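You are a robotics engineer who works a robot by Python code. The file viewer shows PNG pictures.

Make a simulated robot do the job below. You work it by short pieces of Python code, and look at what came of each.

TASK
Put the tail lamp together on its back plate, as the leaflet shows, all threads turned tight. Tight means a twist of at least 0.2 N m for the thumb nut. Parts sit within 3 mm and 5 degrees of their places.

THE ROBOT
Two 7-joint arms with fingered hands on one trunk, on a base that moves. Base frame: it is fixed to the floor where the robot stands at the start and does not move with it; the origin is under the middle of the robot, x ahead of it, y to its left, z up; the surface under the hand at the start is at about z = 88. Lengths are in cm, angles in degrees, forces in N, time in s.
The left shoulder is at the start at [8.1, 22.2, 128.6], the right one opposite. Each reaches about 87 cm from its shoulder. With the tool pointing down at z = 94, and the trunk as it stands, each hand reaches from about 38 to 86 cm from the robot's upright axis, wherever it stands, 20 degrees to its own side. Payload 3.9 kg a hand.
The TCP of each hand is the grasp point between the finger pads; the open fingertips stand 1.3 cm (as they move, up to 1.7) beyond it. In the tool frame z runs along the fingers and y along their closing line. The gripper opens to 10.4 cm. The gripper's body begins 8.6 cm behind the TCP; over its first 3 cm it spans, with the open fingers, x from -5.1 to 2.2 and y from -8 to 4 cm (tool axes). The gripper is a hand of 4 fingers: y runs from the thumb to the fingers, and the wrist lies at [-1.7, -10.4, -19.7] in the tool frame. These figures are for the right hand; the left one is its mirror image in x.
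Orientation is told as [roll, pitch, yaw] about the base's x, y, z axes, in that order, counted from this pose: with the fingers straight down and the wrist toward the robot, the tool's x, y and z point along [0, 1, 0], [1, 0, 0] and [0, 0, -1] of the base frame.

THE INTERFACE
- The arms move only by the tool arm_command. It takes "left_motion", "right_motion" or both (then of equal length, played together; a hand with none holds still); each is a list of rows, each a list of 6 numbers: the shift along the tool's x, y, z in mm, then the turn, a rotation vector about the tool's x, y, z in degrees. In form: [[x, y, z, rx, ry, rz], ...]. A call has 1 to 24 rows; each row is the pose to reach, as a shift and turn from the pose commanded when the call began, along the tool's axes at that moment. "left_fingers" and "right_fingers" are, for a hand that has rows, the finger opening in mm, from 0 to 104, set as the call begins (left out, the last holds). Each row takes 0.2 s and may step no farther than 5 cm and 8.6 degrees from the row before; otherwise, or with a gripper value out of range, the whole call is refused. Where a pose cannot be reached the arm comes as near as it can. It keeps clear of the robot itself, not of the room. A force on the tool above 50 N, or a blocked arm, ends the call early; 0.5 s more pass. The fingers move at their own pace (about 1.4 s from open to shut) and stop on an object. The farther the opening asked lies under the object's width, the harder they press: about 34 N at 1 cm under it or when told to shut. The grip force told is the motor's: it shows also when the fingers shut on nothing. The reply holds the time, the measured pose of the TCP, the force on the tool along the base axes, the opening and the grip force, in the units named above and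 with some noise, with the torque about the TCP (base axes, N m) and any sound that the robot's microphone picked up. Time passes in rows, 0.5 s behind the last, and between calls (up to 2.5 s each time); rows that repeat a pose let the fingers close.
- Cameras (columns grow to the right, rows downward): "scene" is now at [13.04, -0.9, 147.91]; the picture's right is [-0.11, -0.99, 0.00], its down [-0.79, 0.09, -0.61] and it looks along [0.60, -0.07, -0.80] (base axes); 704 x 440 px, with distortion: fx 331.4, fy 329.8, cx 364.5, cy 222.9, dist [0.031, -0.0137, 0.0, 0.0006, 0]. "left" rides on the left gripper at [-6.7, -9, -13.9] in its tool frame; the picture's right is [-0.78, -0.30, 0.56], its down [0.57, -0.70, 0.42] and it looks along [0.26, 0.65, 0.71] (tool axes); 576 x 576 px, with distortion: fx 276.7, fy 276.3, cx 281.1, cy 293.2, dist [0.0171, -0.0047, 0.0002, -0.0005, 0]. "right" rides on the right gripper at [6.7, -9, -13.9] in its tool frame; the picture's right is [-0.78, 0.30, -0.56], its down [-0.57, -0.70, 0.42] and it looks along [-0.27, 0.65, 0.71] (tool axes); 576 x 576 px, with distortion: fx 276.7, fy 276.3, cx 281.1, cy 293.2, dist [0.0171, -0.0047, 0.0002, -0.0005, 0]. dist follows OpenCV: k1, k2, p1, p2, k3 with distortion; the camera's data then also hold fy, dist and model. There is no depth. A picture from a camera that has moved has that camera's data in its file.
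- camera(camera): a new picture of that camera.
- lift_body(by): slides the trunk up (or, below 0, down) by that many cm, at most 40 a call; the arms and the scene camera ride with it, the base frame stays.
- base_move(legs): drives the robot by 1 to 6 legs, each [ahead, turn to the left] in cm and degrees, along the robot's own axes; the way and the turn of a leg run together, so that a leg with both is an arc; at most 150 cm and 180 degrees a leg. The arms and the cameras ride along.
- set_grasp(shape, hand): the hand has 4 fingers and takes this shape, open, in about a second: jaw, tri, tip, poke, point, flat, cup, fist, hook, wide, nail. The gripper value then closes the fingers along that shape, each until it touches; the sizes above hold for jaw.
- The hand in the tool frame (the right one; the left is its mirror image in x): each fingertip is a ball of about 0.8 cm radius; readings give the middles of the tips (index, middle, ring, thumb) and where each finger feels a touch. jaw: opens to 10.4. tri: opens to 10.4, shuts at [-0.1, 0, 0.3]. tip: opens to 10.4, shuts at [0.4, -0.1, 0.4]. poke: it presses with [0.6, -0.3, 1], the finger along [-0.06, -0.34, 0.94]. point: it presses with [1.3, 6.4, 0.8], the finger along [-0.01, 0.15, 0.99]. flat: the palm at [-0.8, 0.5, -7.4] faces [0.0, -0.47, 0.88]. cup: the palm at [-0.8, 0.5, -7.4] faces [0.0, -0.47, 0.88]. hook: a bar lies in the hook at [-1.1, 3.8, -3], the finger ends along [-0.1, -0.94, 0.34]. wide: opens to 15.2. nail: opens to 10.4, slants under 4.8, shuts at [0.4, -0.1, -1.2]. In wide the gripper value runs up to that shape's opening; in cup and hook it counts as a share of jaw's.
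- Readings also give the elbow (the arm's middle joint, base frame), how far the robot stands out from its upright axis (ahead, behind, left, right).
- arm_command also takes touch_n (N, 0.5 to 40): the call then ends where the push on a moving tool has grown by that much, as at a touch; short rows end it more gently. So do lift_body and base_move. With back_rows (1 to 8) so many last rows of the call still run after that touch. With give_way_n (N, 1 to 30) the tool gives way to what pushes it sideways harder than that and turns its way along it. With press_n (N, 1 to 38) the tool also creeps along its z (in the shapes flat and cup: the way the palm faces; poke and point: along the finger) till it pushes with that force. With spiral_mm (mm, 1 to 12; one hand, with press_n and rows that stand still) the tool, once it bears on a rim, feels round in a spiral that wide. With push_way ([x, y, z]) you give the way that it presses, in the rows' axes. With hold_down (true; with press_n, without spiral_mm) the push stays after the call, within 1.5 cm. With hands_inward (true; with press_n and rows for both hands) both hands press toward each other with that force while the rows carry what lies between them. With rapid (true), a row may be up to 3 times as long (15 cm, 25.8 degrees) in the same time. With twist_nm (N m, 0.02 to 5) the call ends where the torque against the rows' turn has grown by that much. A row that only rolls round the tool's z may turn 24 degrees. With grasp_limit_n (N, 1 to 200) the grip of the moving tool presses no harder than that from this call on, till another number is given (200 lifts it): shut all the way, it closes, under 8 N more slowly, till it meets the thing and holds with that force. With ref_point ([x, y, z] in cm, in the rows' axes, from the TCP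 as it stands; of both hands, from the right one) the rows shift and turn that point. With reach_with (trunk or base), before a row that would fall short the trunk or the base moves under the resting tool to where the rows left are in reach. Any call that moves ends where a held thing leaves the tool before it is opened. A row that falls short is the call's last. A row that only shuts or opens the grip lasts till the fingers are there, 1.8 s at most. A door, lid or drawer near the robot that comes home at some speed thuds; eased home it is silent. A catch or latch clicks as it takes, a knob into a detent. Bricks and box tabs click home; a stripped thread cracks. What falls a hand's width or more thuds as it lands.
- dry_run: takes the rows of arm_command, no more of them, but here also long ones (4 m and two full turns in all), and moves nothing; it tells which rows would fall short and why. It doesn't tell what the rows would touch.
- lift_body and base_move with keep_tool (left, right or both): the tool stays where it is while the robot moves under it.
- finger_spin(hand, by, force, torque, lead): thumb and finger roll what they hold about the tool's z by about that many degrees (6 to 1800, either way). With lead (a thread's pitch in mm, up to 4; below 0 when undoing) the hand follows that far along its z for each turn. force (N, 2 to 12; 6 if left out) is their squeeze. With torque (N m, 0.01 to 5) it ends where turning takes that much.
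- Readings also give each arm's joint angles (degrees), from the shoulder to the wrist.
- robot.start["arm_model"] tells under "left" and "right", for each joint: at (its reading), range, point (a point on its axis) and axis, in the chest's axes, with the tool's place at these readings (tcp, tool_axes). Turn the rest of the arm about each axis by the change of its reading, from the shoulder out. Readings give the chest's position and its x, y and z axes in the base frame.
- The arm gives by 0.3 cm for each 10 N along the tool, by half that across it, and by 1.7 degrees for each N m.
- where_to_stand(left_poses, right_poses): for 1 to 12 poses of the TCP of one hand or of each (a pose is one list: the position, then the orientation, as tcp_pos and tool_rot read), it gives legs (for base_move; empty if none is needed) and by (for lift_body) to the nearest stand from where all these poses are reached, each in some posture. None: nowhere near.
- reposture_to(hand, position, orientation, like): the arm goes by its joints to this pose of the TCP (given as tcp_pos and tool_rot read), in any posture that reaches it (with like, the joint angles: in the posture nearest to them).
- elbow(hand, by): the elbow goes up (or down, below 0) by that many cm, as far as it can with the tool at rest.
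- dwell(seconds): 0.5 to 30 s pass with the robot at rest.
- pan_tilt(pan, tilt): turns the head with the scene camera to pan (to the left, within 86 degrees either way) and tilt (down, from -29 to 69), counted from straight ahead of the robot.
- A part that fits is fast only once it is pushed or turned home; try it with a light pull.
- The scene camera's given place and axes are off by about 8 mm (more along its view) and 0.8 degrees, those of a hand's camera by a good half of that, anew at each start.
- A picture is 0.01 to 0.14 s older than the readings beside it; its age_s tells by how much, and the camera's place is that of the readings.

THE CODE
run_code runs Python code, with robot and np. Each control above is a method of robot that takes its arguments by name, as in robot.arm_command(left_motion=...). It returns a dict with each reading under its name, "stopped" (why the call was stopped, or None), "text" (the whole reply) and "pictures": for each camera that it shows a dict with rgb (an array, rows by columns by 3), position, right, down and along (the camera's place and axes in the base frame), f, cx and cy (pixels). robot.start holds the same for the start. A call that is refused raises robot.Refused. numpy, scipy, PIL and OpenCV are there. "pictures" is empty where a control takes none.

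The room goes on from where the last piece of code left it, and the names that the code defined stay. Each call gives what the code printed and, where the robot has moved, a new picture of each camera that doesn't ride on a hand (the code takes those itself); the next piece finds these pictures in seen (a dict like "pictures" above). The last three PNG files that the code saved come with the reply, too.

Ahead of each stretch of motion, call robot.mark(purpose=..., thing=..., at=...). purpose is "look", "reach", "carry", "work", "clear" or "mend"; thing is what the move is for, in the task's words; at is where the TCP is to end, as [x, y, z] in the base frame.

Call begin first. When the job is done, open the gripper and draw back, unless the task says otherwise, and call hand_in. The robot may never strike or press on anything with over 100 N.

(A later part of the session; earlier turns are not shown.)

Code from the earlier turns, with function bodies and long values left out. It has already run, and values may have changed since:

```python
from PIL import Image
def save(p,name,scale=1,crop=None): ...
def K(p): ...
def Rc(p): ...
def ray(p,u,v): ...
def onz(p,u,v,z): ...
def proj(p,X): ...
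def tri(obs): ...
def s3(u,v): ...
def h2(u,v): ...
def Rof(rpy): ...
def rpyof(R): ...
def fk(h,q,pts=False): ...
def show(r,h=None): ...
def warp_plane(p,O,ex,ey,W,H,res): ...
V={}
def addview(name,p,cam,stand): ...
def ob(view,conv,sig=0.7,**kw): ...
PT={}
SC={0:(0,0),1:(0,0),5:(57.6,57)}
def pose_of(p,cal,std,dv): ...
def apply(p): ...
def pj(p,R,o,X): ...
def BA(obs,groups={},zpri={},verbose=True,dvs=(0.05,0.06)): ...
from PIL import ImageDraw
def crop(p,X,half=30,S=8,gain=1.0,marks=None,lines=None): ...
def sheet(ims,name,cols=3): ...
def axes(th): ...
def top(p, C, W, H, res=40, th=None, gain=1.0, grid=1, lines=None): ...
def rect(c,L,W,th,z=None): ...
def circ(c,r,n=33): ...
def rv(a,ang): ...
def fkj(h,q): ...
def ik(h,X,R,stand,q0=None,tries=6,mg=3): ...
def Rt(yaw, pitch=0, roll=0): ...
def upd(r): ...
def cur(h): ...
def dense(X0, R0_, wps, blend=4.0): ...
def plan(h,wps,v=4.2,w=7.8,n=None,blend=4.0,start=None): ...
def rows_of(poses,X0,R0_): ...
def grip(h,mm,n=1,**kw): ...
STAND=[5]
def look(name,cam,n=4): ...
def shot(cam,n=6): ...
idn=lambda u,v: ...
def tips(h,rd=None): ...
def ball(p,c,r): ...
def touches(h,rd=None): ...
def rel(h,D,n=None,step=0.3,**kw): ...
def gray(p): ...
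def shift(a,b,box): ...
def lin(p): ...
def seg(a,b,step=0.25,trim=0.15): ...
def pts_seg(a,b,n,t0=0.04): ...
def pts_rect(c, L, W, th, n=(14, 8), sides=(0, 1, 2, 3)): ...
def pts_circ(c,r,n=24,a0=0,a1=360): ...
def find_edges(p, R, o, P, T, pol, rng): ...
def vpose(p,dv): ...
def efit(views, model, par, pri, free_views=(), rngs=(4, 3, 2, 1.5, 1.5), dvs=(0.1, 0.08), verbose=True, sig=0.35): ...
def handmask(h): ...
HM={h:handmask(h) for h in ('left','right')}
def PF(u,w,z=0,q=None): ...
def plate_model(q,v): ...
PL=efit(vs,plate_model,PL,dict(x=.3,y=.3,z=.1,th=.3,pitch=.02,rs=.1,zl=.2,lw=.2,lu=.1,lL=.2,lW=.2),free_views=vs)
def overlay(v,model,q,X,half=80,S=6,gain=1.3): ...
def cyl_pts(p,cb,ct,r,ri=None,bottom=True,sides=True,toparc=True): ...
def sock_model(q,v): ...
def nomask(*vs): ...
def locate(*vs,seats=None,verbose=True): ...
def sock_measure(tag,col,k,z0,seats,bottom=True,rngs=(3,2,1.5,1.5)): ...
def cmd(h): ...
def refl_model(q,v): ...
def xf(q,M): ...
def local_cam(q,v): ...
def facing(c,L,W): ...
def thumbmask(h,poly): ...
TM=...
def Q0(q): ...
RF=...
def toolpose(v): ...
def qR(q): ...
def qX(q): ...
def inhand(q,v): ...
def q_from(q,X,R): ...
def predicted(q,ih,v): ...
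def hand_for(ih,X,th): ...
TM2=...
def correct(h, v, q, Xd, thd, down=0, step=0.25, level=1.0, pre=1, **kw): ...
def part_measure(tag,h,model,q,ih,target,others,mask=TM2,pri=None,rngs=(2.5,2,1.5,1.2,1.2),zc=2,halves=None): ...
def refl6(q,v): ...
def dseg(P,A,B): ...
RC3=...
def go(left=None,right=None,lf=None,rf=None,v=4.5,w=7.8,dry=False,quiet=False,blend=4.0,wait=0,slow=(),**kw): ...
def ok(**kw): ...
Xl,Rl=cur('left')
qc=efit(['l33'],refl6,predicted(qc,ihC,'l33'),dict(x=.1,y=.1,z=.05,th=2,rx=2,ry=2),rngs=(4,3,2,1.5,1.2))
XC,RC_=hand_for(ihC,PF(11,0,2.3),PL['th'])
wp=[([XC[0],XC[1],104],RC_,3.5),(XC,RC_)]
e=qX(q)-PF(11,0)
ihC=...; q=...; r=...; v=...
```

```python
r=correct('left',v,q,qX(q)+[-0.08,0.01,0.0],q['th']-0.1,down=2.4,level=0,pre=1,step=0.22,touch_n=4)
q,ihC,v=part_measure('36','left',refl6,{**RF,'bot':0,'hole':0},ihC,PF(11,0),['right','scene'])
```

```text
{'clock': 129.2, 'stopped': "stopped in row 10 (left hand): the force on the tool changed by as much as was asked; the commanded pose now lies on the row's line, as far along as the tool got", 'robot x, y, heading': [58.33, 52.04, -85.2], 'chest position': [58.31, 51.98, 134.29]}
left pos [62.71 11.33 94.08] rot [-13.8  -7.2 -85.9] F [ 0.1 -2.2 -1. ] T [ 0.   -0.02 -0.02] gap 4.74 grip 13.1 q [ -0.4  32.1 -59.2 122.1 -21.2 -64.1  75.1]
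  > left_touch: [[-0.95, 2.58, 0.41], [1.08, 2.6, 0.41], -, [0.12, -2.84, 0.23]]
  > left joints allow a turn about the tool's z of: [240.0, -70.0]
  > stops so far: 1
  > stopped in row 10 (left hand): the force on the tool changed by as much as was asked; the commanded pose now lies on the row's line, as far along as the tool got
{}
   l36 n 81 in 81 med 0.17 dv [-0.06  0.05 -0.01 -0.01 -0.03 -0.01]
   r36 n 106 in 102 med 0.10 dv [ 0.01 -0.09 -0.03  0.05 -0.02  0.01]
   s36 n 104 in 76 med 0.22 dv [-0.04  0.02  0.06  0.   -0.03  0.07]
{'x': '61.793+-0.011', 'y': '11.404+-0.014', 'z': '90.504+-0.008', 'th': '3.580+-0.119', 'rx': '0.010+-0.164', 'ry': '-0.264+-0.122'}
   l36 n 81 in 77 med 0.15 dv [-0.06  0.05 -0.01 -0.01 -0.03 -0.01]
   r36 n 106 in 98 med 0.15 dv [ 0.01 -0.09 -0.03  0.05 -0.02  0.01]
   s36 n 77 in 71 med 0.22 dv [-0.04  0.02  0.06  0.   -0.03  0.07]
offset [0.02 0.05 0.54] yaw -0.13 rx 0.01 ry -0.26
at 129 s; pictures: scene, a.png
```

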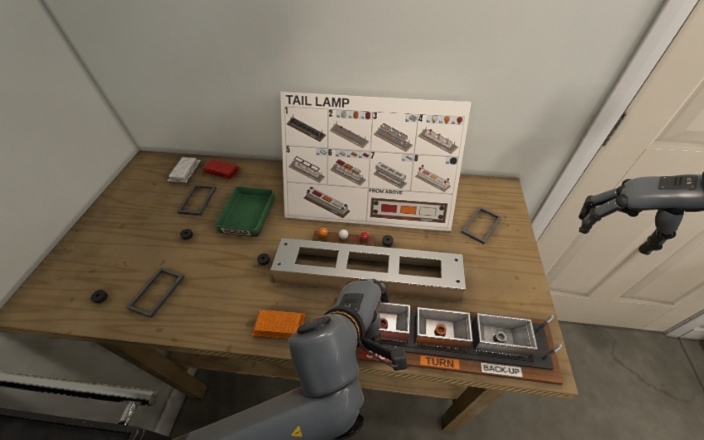

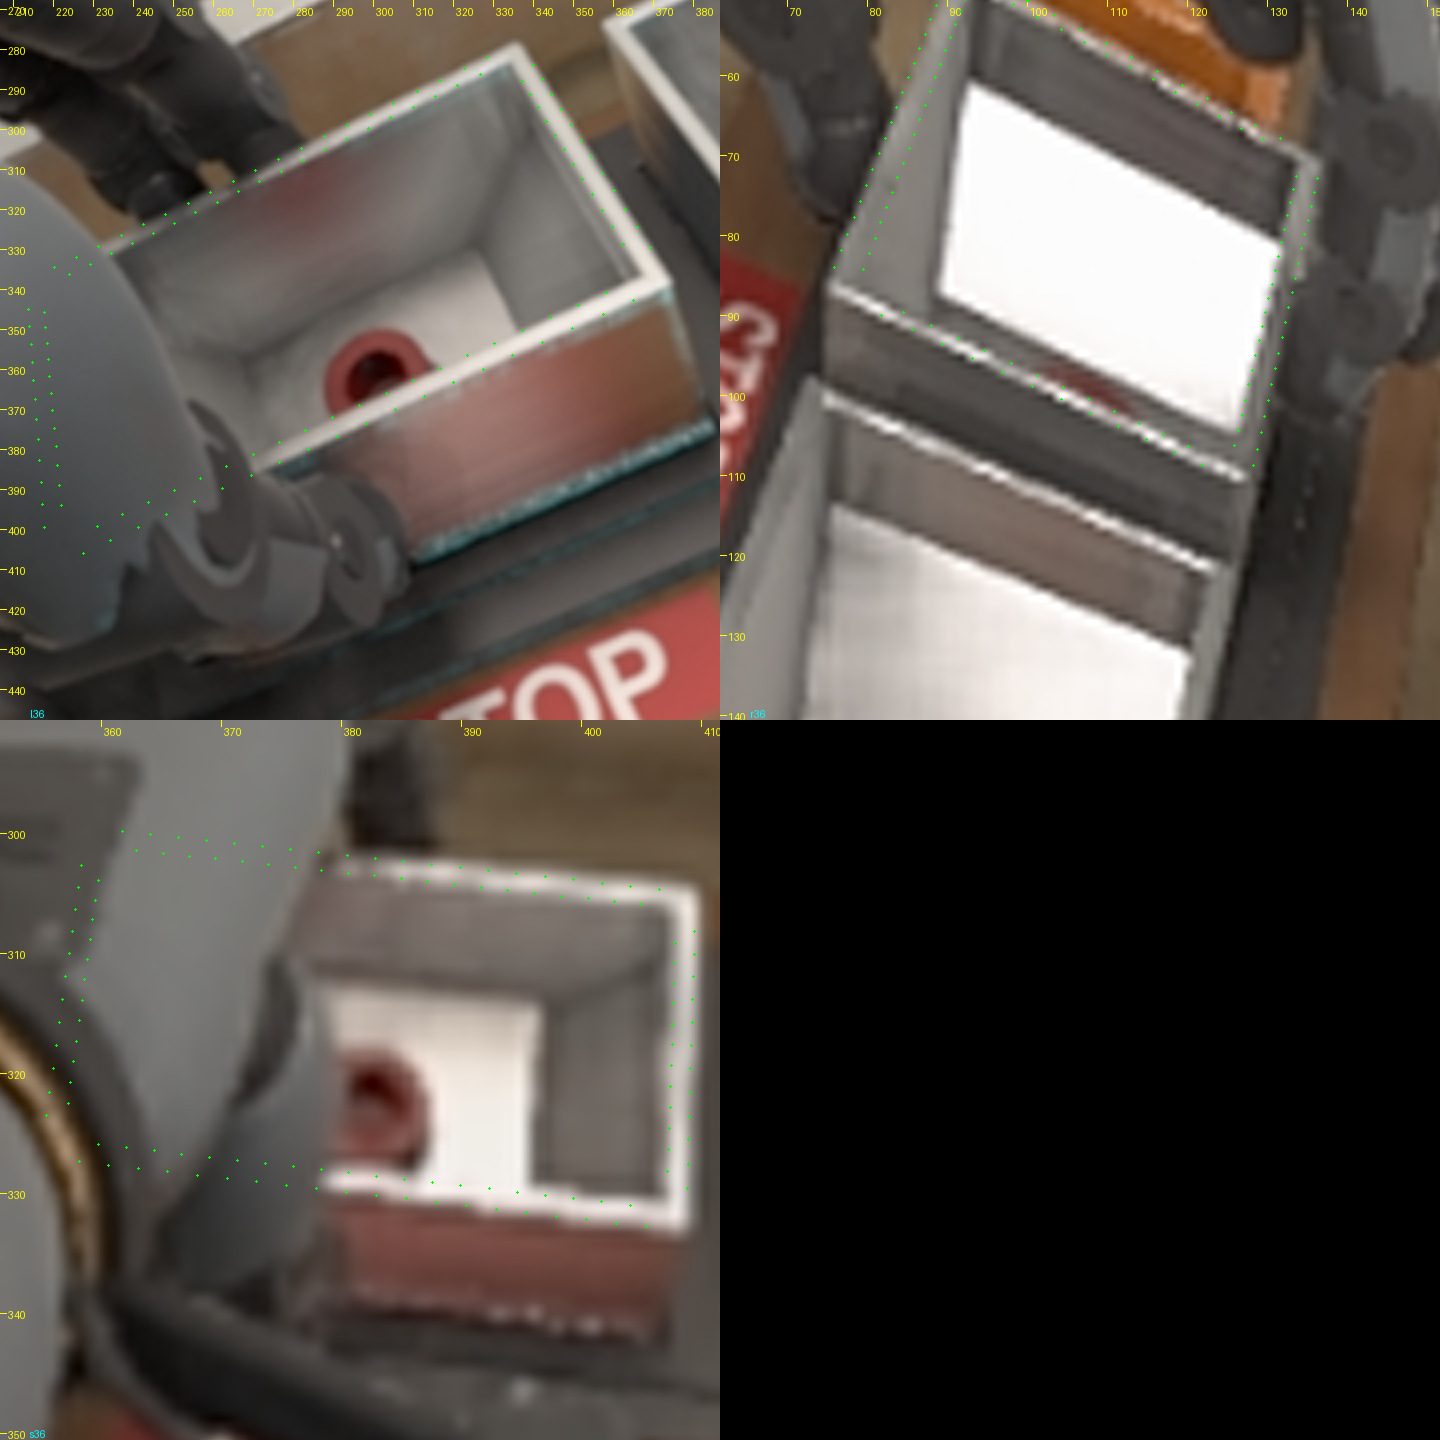

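```python
r=correct('left',v,q,qX(q)+[0.0,-0.08,0.0],q['th'],down=1.0,level=0,pre=1,step=0.2,touch_n=5)
q,ihC,v=part_measure('37','left',refl6,{**RF,'bot':0,'hole':0},ihC,PF(11,0),['right','scene'])
```

```text
{'clock': 131.1, 'stopped': "stopped in row 6 (left hand): the force on the tool changed by as much as was asked; the commanded pose now lies on the row's line, as far along as the tool got", 'robot x, y, heading': [58.33, 52.04, -85.2], 'chest position': [58.31, 51.97, 134.29]}
left pos [62.73 11.17 93.71] rot [-13.8  -7.2 -85.9] F [-0.1  0.3  0.6] T [-0.03 -0.01 -0.01] gap 4.74 grip 13.1 q [ -0.6  31.9 -59.2 121.1 -21.6 -63.2  75.4]
  > left_touch: [[-1.02, 2.51, 0.38], [1.1, 2.57, 0.38], -, [0.07, -2.79, 0.25]]
  > left joints allow a turn about the tool's z of: [240.0, -70.0]
  > stops so far: 1
  > stopped in row 6 (left hand): the force on the tool changed by as much as was asked; the commanded pose now lies on the row's line, as far along as the tool got
{}
   l37 n 79 in 79 med 0.14 dv [-0.04 -0.01 -0.13 -0.   -0.    0.02]
   r37 n 106 in 101 med 0.11 dv [ 0.   -0.1  -0.03  0.05 -0.02  0.01]
   s37 n 103 in 76 med 0.23 dv [-0.05  0.02  0.05 -0.   -0.03  0.07]
{'x': '61.770+-0.011', 'y': '11.317+-0.015', 'z': '89.982+-0.008', 'th': '3.722+-0.122', 'rx': '-0.078+-0.166', 'ry': '-0.121+-0.122'}
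   l37 n 81 in 77 med 0.13 dv [-0.04 -0.01 -0.13 -0.   -0.    0.02]
   r37 n 107 in 99 med 0.16 dv [ 0.   -0.1  -0.03  0.05 -0.02  0.01]
   s37 n 76 in 71 med 0.22 dv [-0.05  0.02  0.05 -0.   -0.03  0.07]
offset [ 0.   -0.03  0.02] yaw 0.01 rx -0.08 ry -0.12
at 131 s; pictures: scene, a.png
```

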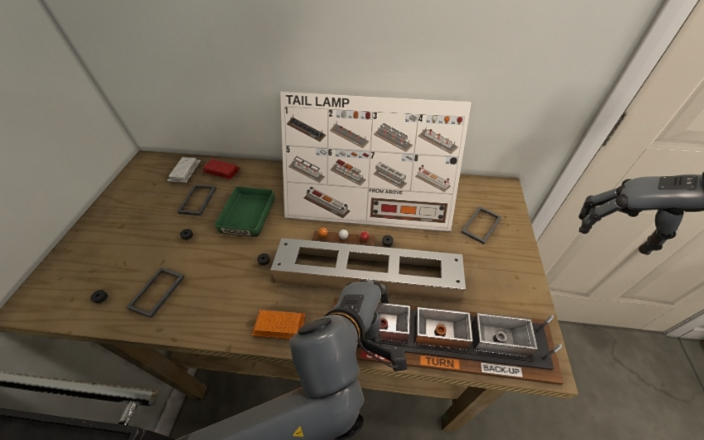

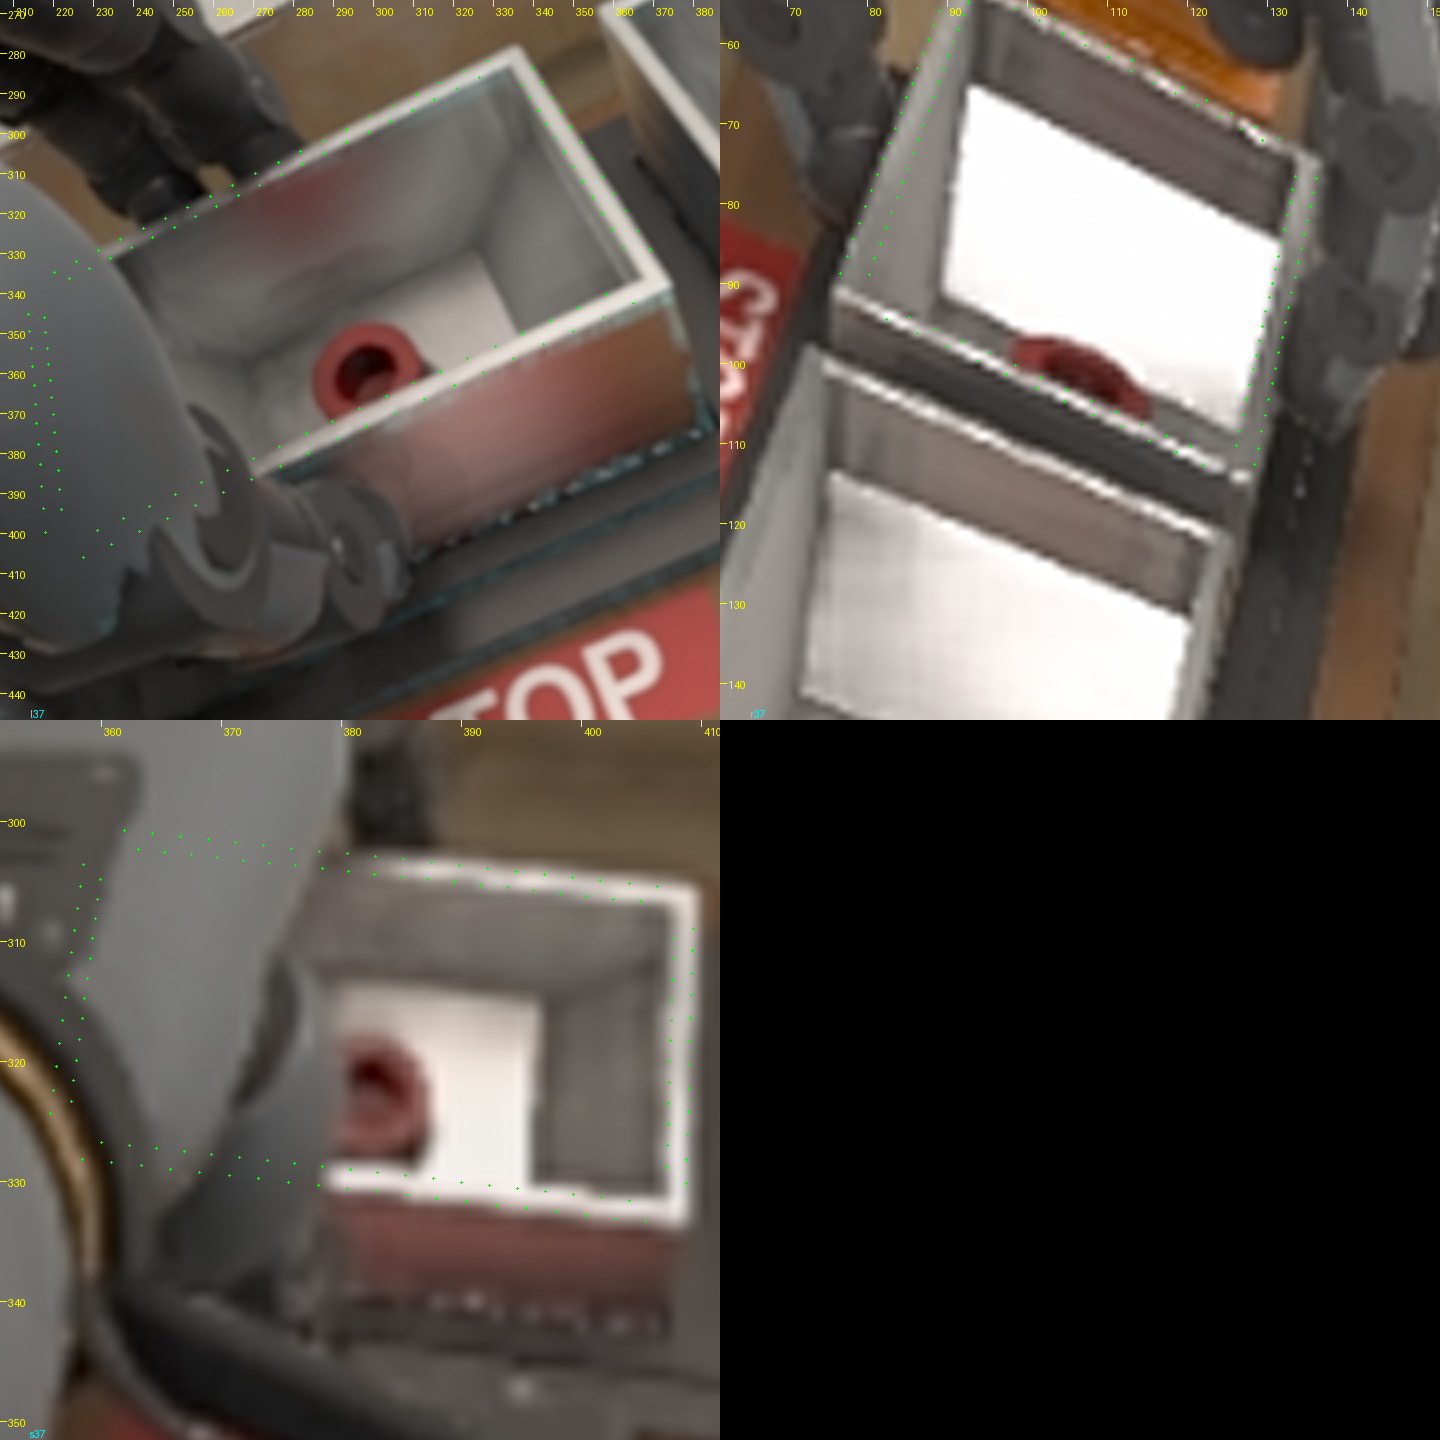

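```python
def side(v,h,W=16,H=14,res=45,x0=0):
    X,R=V[v]['tcp'][h];a=warp_plane(V[v],X+R@[x0,-W/2,-H+3],R[:,1],R[:,2],W,H,res);im=Image.fromarray((255*(a/255)**(1/1.6)).astype(np.uint8));d=ImageDraw.Draw(im)
    for i in range(-W//2,W//2+1):
        d.text(((i+W/2)*res+2,2),str(i),fill='yellow')
        for j in range(-H+3,4): d.ellipse([(i+W/2)*res-1,(j+H-3)*res-1,(i+W/2)*res+1,(j+H-3)*res+1],fill='cyan')
    for j in range(-H+3,4): d.text((2,(j+H-3)*res),str(j),fill='yellow')
    return im
sheet([side('r12','left'),side('r8','left')],'a.png',2)
BP={'W':(.4,.6,.7),'O':(.9,.1,-.4),'R':(1,-.7,-.3)}
def pts_ball(p,c,r,n=28):
    d=np.array(c)-p['o0'];D=np.linalg.norm(d);d/=D;a=np.cross(d,[0,0,1.]);a/=np.linalg.norm(a);b=np.cross(a,d);t=np.linspace(0,2*np.pi,n,endpoint=False)[:,None]
    return np.array(c)+r*(np.cos(t)*a+np.sin(t)*b),-np.sin(t)*a+np.cos(t)*b
def ball_model(q,v): return [(*pts_ball(V[v],qX(q),q['r']),BP[q['col']],10)]
BU={}
for c in 'RWO':
    BU[c]=efit(['pr','pr3','pr5','pl5','r1','r37','s37','s30'],ball_model,dict(x=PT['b'+c][0],y=PT['b'+c][1],z=90.4,r=1.12,col=c),dict(x=.3,y=.3,z=.3,r=.2),rngs=(2,1.5,1.2),verbose=False);print(c,qX(BU[c]),BU[c]['r'])
sheet([overlay(v,ball_model,BU['R'],qX(BU['W']),36,8) for v in ('r16','r37','l16','pr','l11','l7')],'b.png',3)
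```

```text
R [69.11 -9.72 90.51] 0.9998519133679893
W [74.16 -9.41 90.42] 1.1245382499640684
O [79.12 -9.13 90.48] 1.0896515535980509
at 131 s; pictures: a.png, b.png
```

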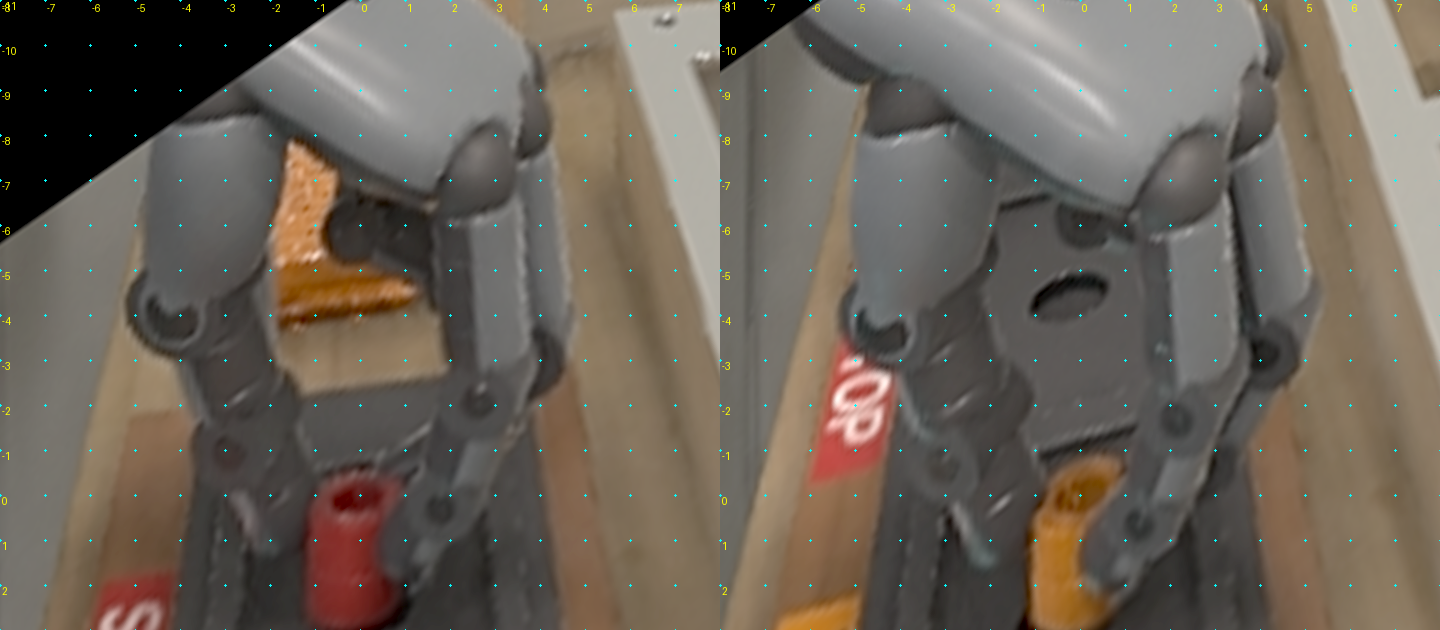

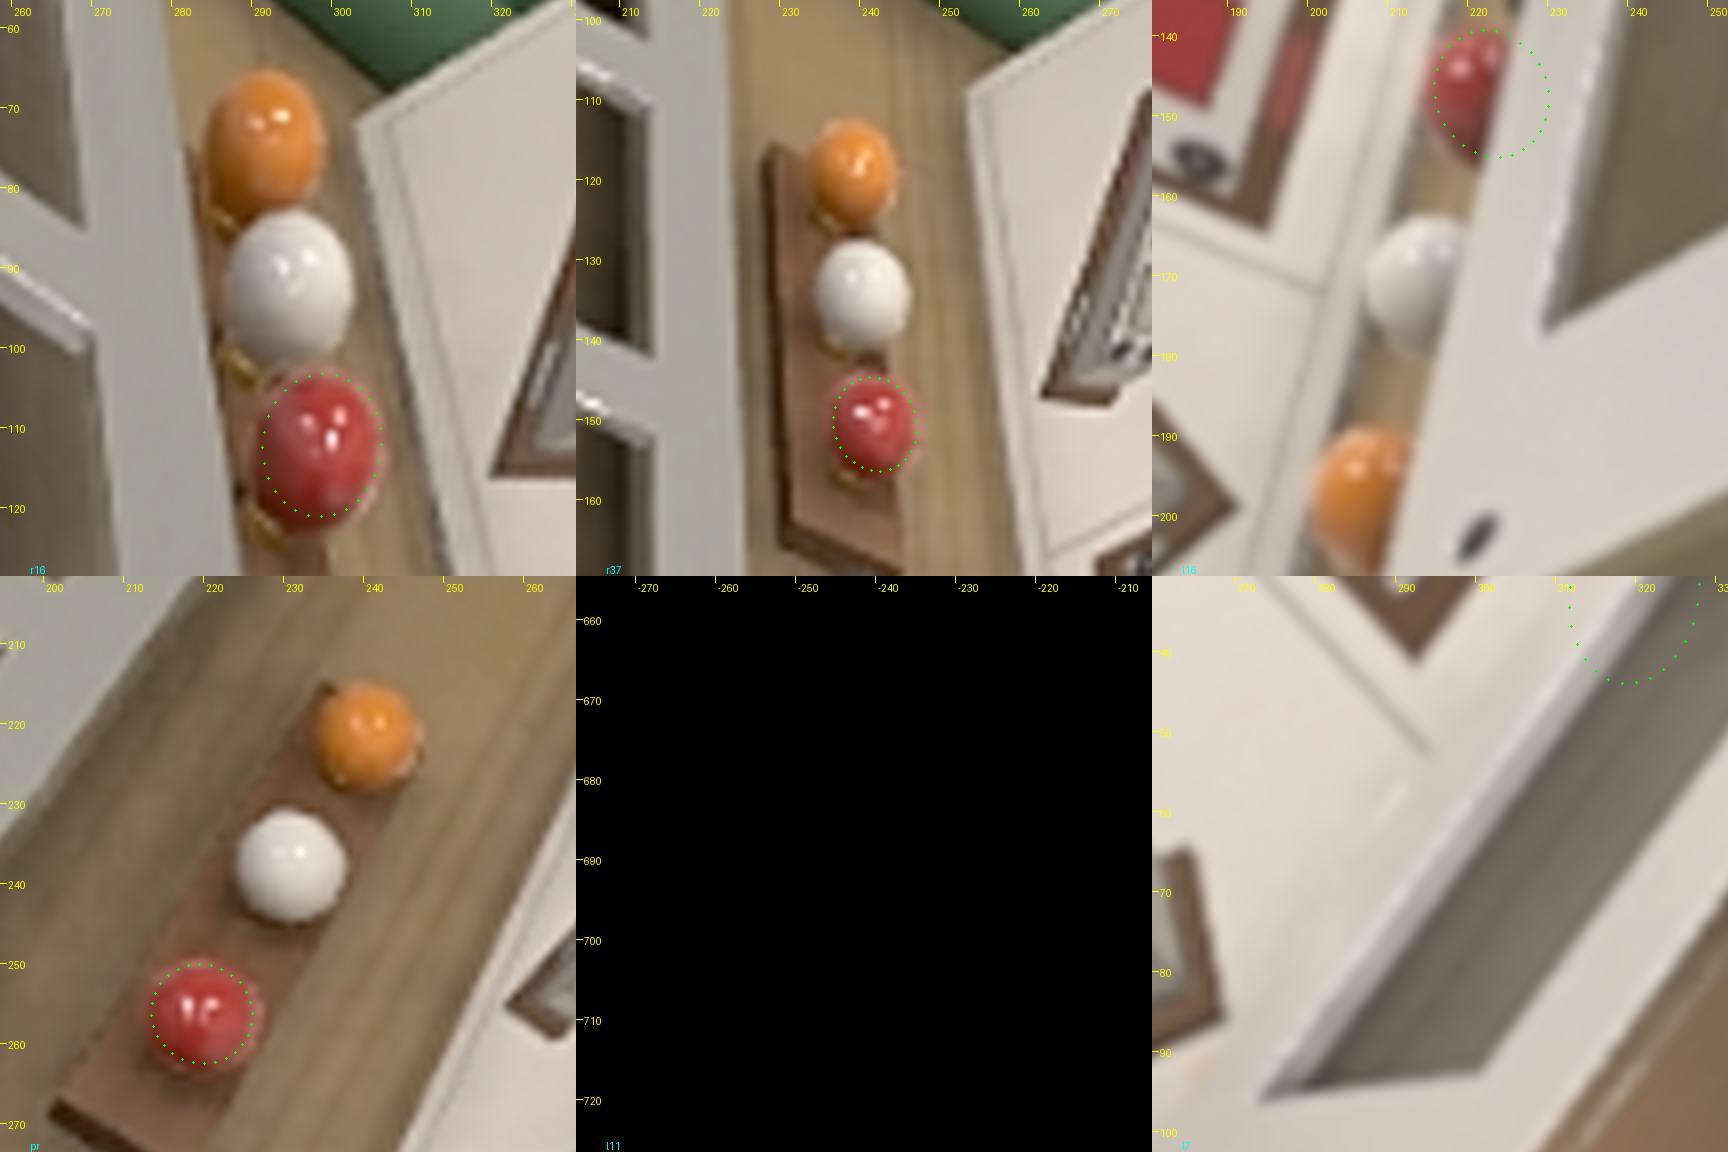

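```python
BX={'R':np.array([69.15,-9.73,90.42]),'W':np.array([74.15,-9.41,90.42]),'O':np.array([79.13,-9.10,90.42])}
RU=Rt(PL['th']-180);Xl,Rl=cur('left');T=BX['R']-RU@[0.08,0.05,0.35]
robot.mark(purpose='reach',thing='red bulb',at=T.round(1).tolist())
wp=[([Xl[0],Xl[1],102],Rl,4),([T[0],T[1],102],RU,4),(T+[0,0,5],RU)]
if ok(left=wp+[(T,RU)]):
    r=go(left=wp,lf=62,wait=1)
    look('l38','left',8);V['l38']['mask']=thumbmask('left',TM);save(V['l38'],'l.png',2)
    for c in 'RWO':
        b=efit(['l38'],ball_model,dict(x=BX[c][0],y=BX[c][1],z=90.42,r=1.12,col=c),dict(x=.3,y=.3,r=.1),rngs=(3,2,1.5),verbose=False);print(c,qX(b),b['r'])
    ex=(PT['lBR']-PT['lBL']);ex/=np.linalg.norm(ex);ey=PT['lBL']-PT['lTL'];ey/=np.linalg.norm(ey)
    Image.fromarray(warp_plane(V['l38'],PT['lTL']+ex*20,ex,ey,23,22,60)).save('a.png')
```

```text
17 rows: every row is in reach
left fingertips at the last pose, as now bent (base frame): [[66.0, -8.9, 90.4], [66.2, -10.9, 90.4], [69.8, -12.6, 97.2], [72.6, -9.4, 90.6]]
{'clock': 135.8, 'stopped': None, 'robot x, y, heading': [58.33, 52.04, -85.2], 'chest position': [58.41, 52.06, 134.53]}
left pos [69.29 -9.79 95.78] rot [   0.    -0.1 -176.3] F [ 0.1 -0.8  0.1] T [ 0.   -0.01  0.04] gap 6.22 grip 0.1 q [ 54.9  31.6 -53.7  66.5  93.7 -64.8 -60.6]
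  > left joints allow a turn about the tool's z of: [30.0, -190.0]
  > stops so far: 1
17 rows; off by {'left': array([ 0.1 , -0.14,  0.01])} elbows [92.25, 21.8, 122.36] [19.59, 30.65, 114.61]
R [69.14 -9.84 90.42] 1.0783670889166155
W [74.21 -9.55 90.42] 1.165240917078945
O [79.21 -9.21 90.42] 1.1565097453984057
at 136 s; pictures: scene, l.png, a.png
```

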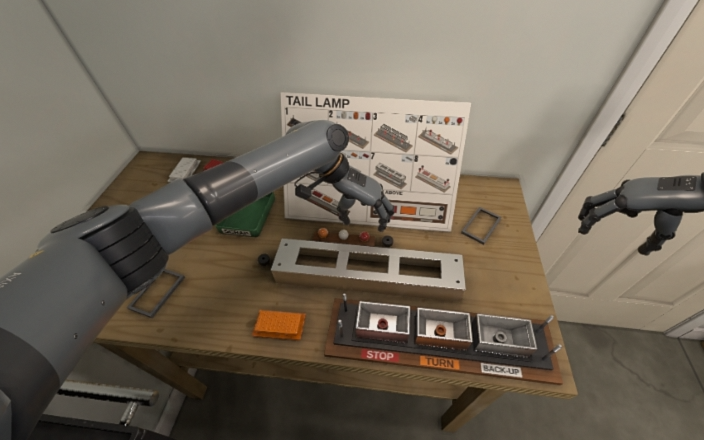

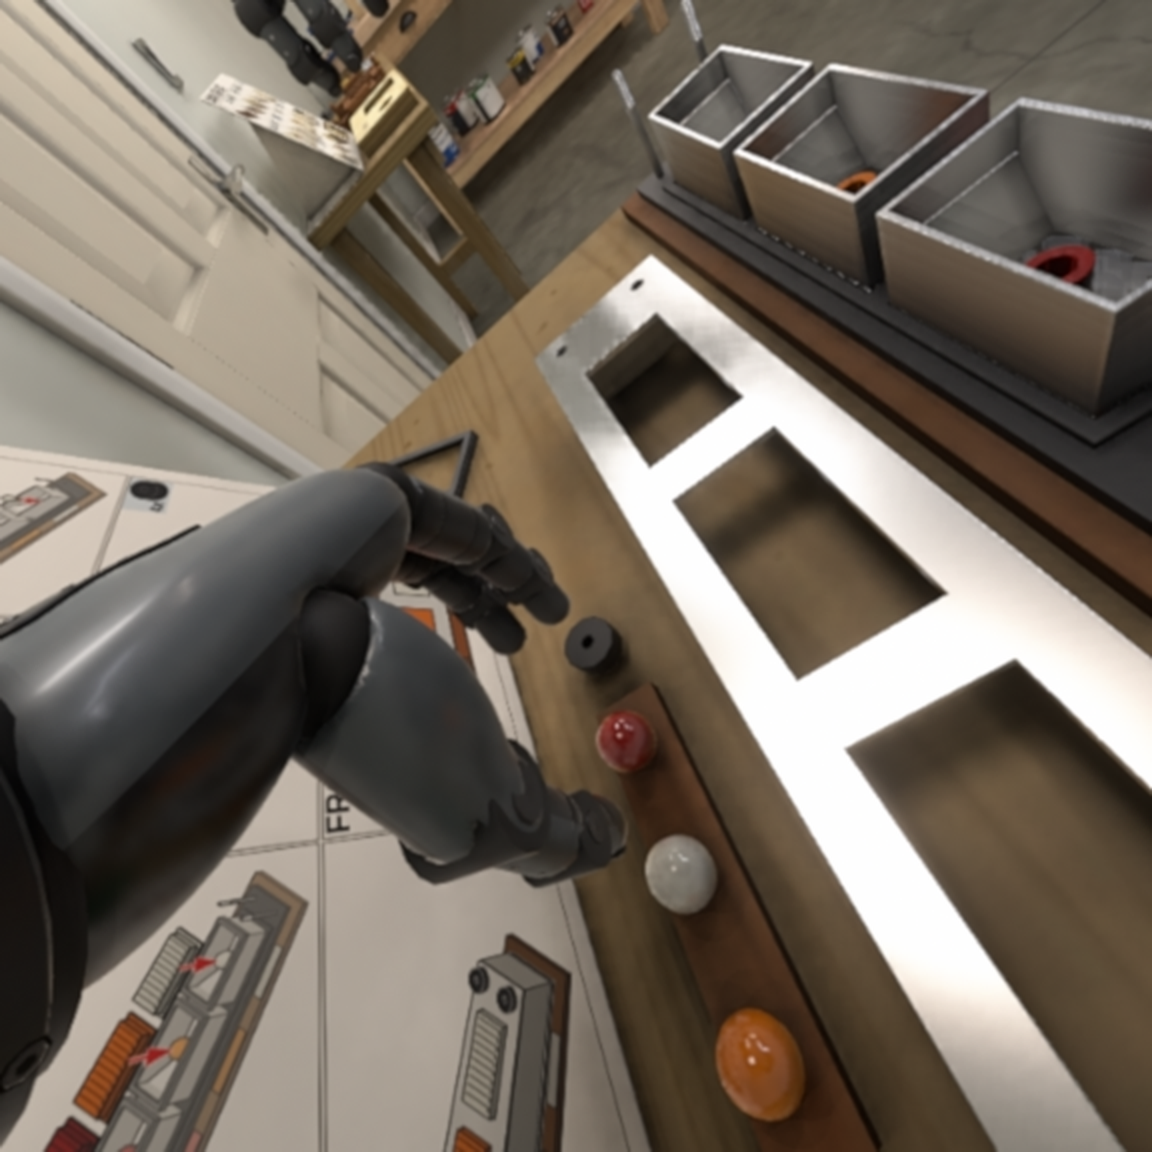

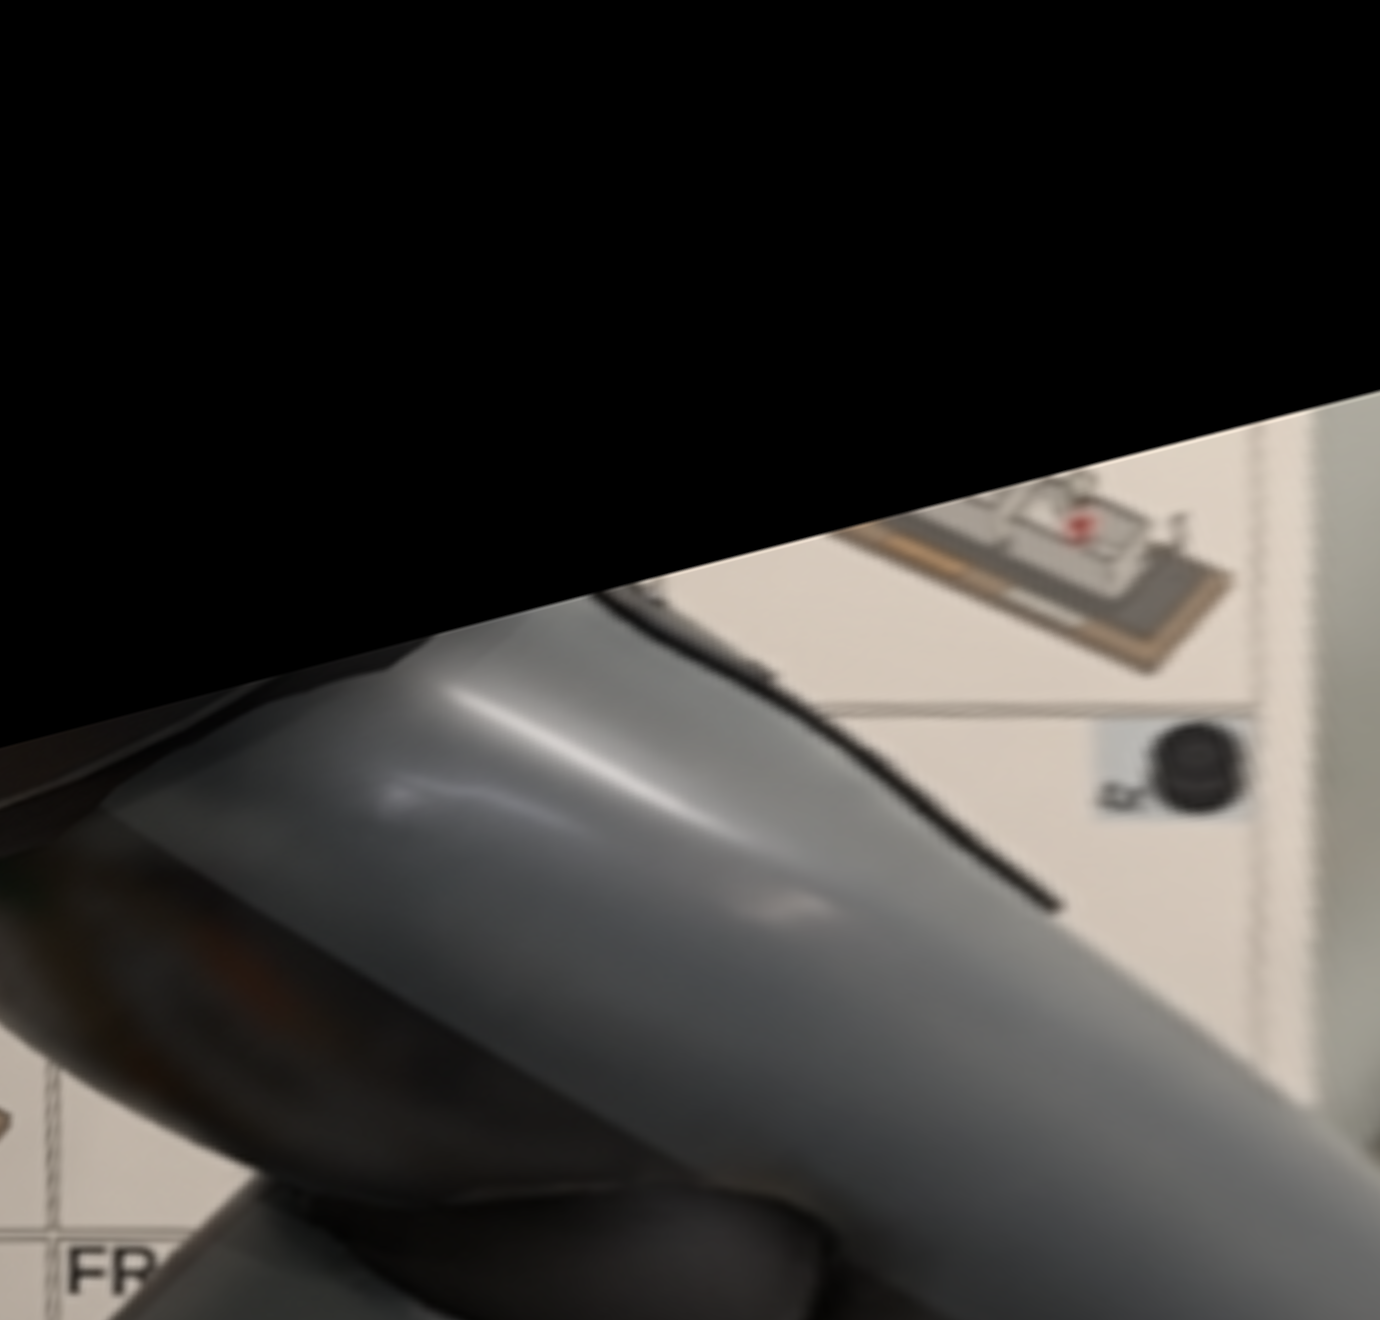

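```python
def move_rel_to(h,v,Xt,Rt_=None,**kw):
    # go so that the tool, as this picture locates it, ends at Xt
    Xv,Rv=toolpose(v);Xc,Rc0=cmd(h);return go(**{h:[(Xc+np.array(Xt)-Xv,Rc0 if Rt_ is None else Rt_@Rv.T@Rc0)]},**kw)
b=np.array([69.16,-9.85,90.42]);Xv,Rv=toolpose('l38');print(Xv)
r=move_rel_to('left','l38',b-Rv@[0.08,0.05,0.35],lf=25,wait=1,v=2.0)
print(r['left_fingertips'])
look('l39','left',6);V['l39'].pop('mask',None)
bq=efit(['l39'],ball_model,dict(x=b[0],y=b[1],z=90.42,r=1.1,col='R'),dict(x=.3,y=.3,r=.1),rngs=(3,2,1.5));Xv,Rv=toolpose('l39');print(Rv.T@(qX(bq)-Xv))
overlay('l39',ball_model,bq,(290,380),80,8).save('a.png')
```

```text
[69.17 -9.76 95.8 ]
Traceback (most recent call last):
  File "code71", line 6, in <module>
    r=move_rel_to('left','l38',b-Rv@[0.08,0.05,0.35],lf=25,wait=1,v=2.0)
TypeError: move_rel_to() got multiple values for argument 'v'
at 136 s; pictures: none, as the robot has not moved
```

```python
def move_rel_to(h,view,Xt,Rt_=None,**kw):
    Xv,Rv=toolpose(view);Xc,Rc0=cmd(h);return go(**{h:[(Xc+np.array(Xt)-Xv,Rc0 if Rt_ is None else Rt_@Rv.T@Rc0)]},**kw)
r=move_rel_to('left','l38',b-Rv@[0.08,0.05,0.35],lf=25,wait=1,v=2.0)
print(r['left_fingertips'])
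look('l39','left',6);V['l39'].pop('mask',None)
bq=efit(['l39'],ball_model,dict(x=b[0],y=b[1],z=90.42,r=1.1,col='R'),dict(x=.3,y=.3,r=.1),rngs=(3,2,1.5));Xv,Rv=toolpose('l39');print(Rv.T@(qX(bq)-Xv))
overlay('l39',ball_model,bq,(290,380),80,8).save('a.png')
```

```text
{'clock': 138.3, 'stopped': None, 'robot x, y, heading': [58.33, 52.04, -85.2], 'chest position': [58.39, 52.04, 134.53]}
left pos [69.24 -9.72 90.78] rot [  -0.1   -0.2 -176.2] F [-0.5  0.  -0.4] T [-0.03  0.01 -0.02] gap 2.61 grip 0.1 q [ 53.5  26.1 -54.   57.   93.2 -62.5 -67.3]
  > left joints allow a turn about the tool's z of: [10.0, -180.0]
  > stops so far: 1
6 rows; off by {'left': array([ 0.02, -0.07,  0.02])} elbows [90.02, 21.57, 120.66] [19.59, 30.65, 114.61]
[[-0.89, 2.1, 0.37], [1.07, 1.89, 0.34], [3.04, -0.67, -5.38], [-0.06, -2.1, 0.21]]
{'x': '69.236+-0.122', 'y': '-9.803+-0.176', 'r': '1.087+-0.092'}
   l39 n 2 in 2 med 0.02 dv None
[0.16 0.04 0.3 ]
at 138 s; pictures: scene, a.png
```

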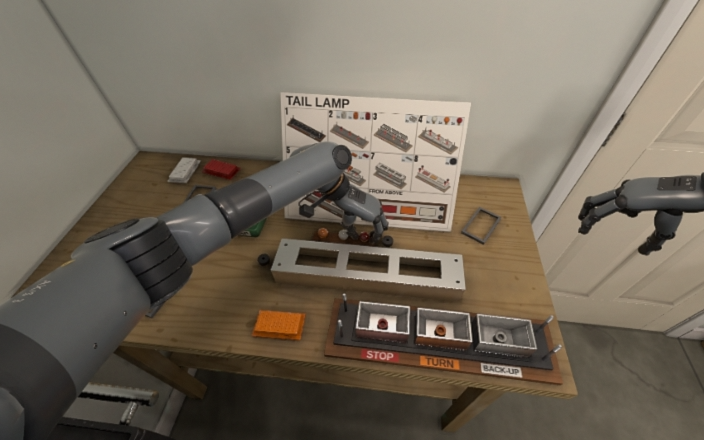

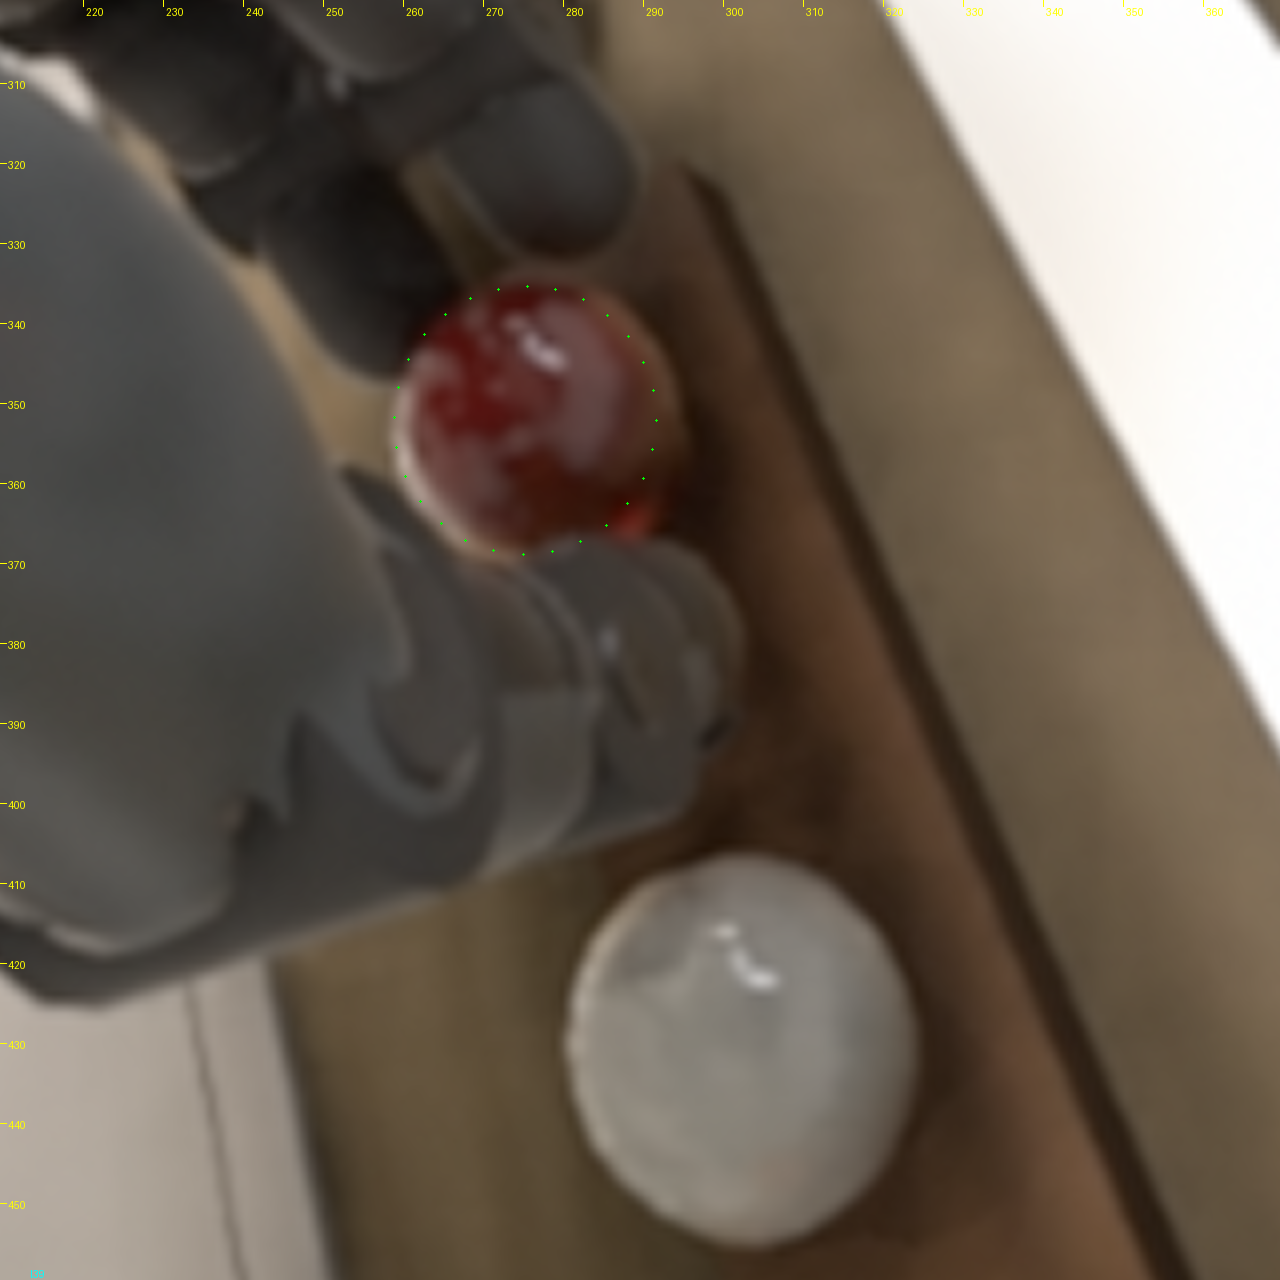

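```python
r=grip('left',0,n=2,grasp_limit_n=7.5)
look('l40','left',6);V['l40'].pop('mask',None)
Xl,Rl=cur('left');H_=PF(11,0,0)+[0,0,97.9-PL['z']]
robot.mark(purpose='carry',thing='red bulb',at=[61.8,11.3,93.3])
r=go(left=[(Xl+[0,0,2.5],RU,0.8),(Xl+[0,0,9.5],RU,4),([H_[0],H_[1],100.3],RU,2),(H_-RU@[0.05,0.05,0],RU)],v=3.2)
print(r['left_fingertips'])
look('l41','left',8);look('r41','right',8);look('s41','scene',8)
for v in ('l41','r41'): V[v]['mask']=HM[V[v]['cam']]
locate('l41','r41','s41',seats=[])
c=cur('left')[0]-[0,0,1]
sheet([crop(V['l40'],(280,355),36,10,1.5),crop(V['l41'],(280,355),36,10,1.5),crop(V['r41'],c,30,12,1.5),crop(V['s41'],c,24,15,1.5)],'a.png',2)
```

```text
{'clock': 139.4, 'stopped': None, 'robot x, y, heading': [58.33, 52.04, -85.2], 'chest position': [58.41, 52.05, 134.53]}
left pos [69.29 -9.72 90.79] rot [  -0.1   -0.2 -176.2] F [-0.2 -0.8 -0.2] T [ 0.01 -0.02 -0.03] gap 2.01 grip 7.5 q [ 53.5  26.1 -54.   57.1  93.1 -62.5 -67.3]
  > left_mean force: [-0.05, -0.03, 0.14]
  > left_touch: [[-0.57, 1.07, 0.27], [0.66, 1.1, 0.27], -, [0.14, -0.98, 0.36]]
  > right_mean force: [-0.38, -0.08, 0.12]
  > left joints allow a turn about the tool's z of: [10.0, -180.0]
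  > stops so far: 1
tips [[-0.74, 1.65, 0.31], [1.12, 1.63, 0.25], [3.01, -0.73, -5.69], [-0.04, -1.66, 0.19]]
{'clock': 142.3, 'stopped': None, 'robot x, y, heading': [58.33, 52.04, -85.2], 'chest position': [58.44, 52.07, 134.38]}
left pos [61.8  11.25 98.03] rot [   0.    -0.2 -176.2] F [ 0.3  0.8 -0.4] T [-0.02  0.02  0.01] gap 1.95 grip 7.2 q [ 37.8  50.3 -61.5 123.6  68.3 -55.3 -20.6]
  > left_touch: [[-0.46, 1.08, 0.31], [0.81, 1.1, 0.34], -, [0.13, -0.99, 0.37]]
  > left joints allow a turn about the tool's z of: [180.0, -140.0]
  > stops so far: 1
12 rows; off by {'left': array([-0.02, -0.15,  0.13])} elbows [101.28, 30.43, 120.21] [19.4, 30.71, 114.41]
[[-0.83, 1.56, 0.28], [1.09, 1.58, 0.44], [3.09, -0.59, -6.29], [-0.04, -1.66, 0.19]]
{}
   l41 n 126 in 111 med 0.24 dv [ 0.21 -0.08  0.07 -0.04  0.05 -0.06]
   r41 n 105 in 104 med 0.11 dv [ 0.01 -0.1  -0.02  0.05 -0.01  0.01]
   s41 n 126 in 96 med 0.24 dv [-0.04  0.    0.07  0.02 -0.    0.13]
at 142 s; pictures: scene, a.png
```

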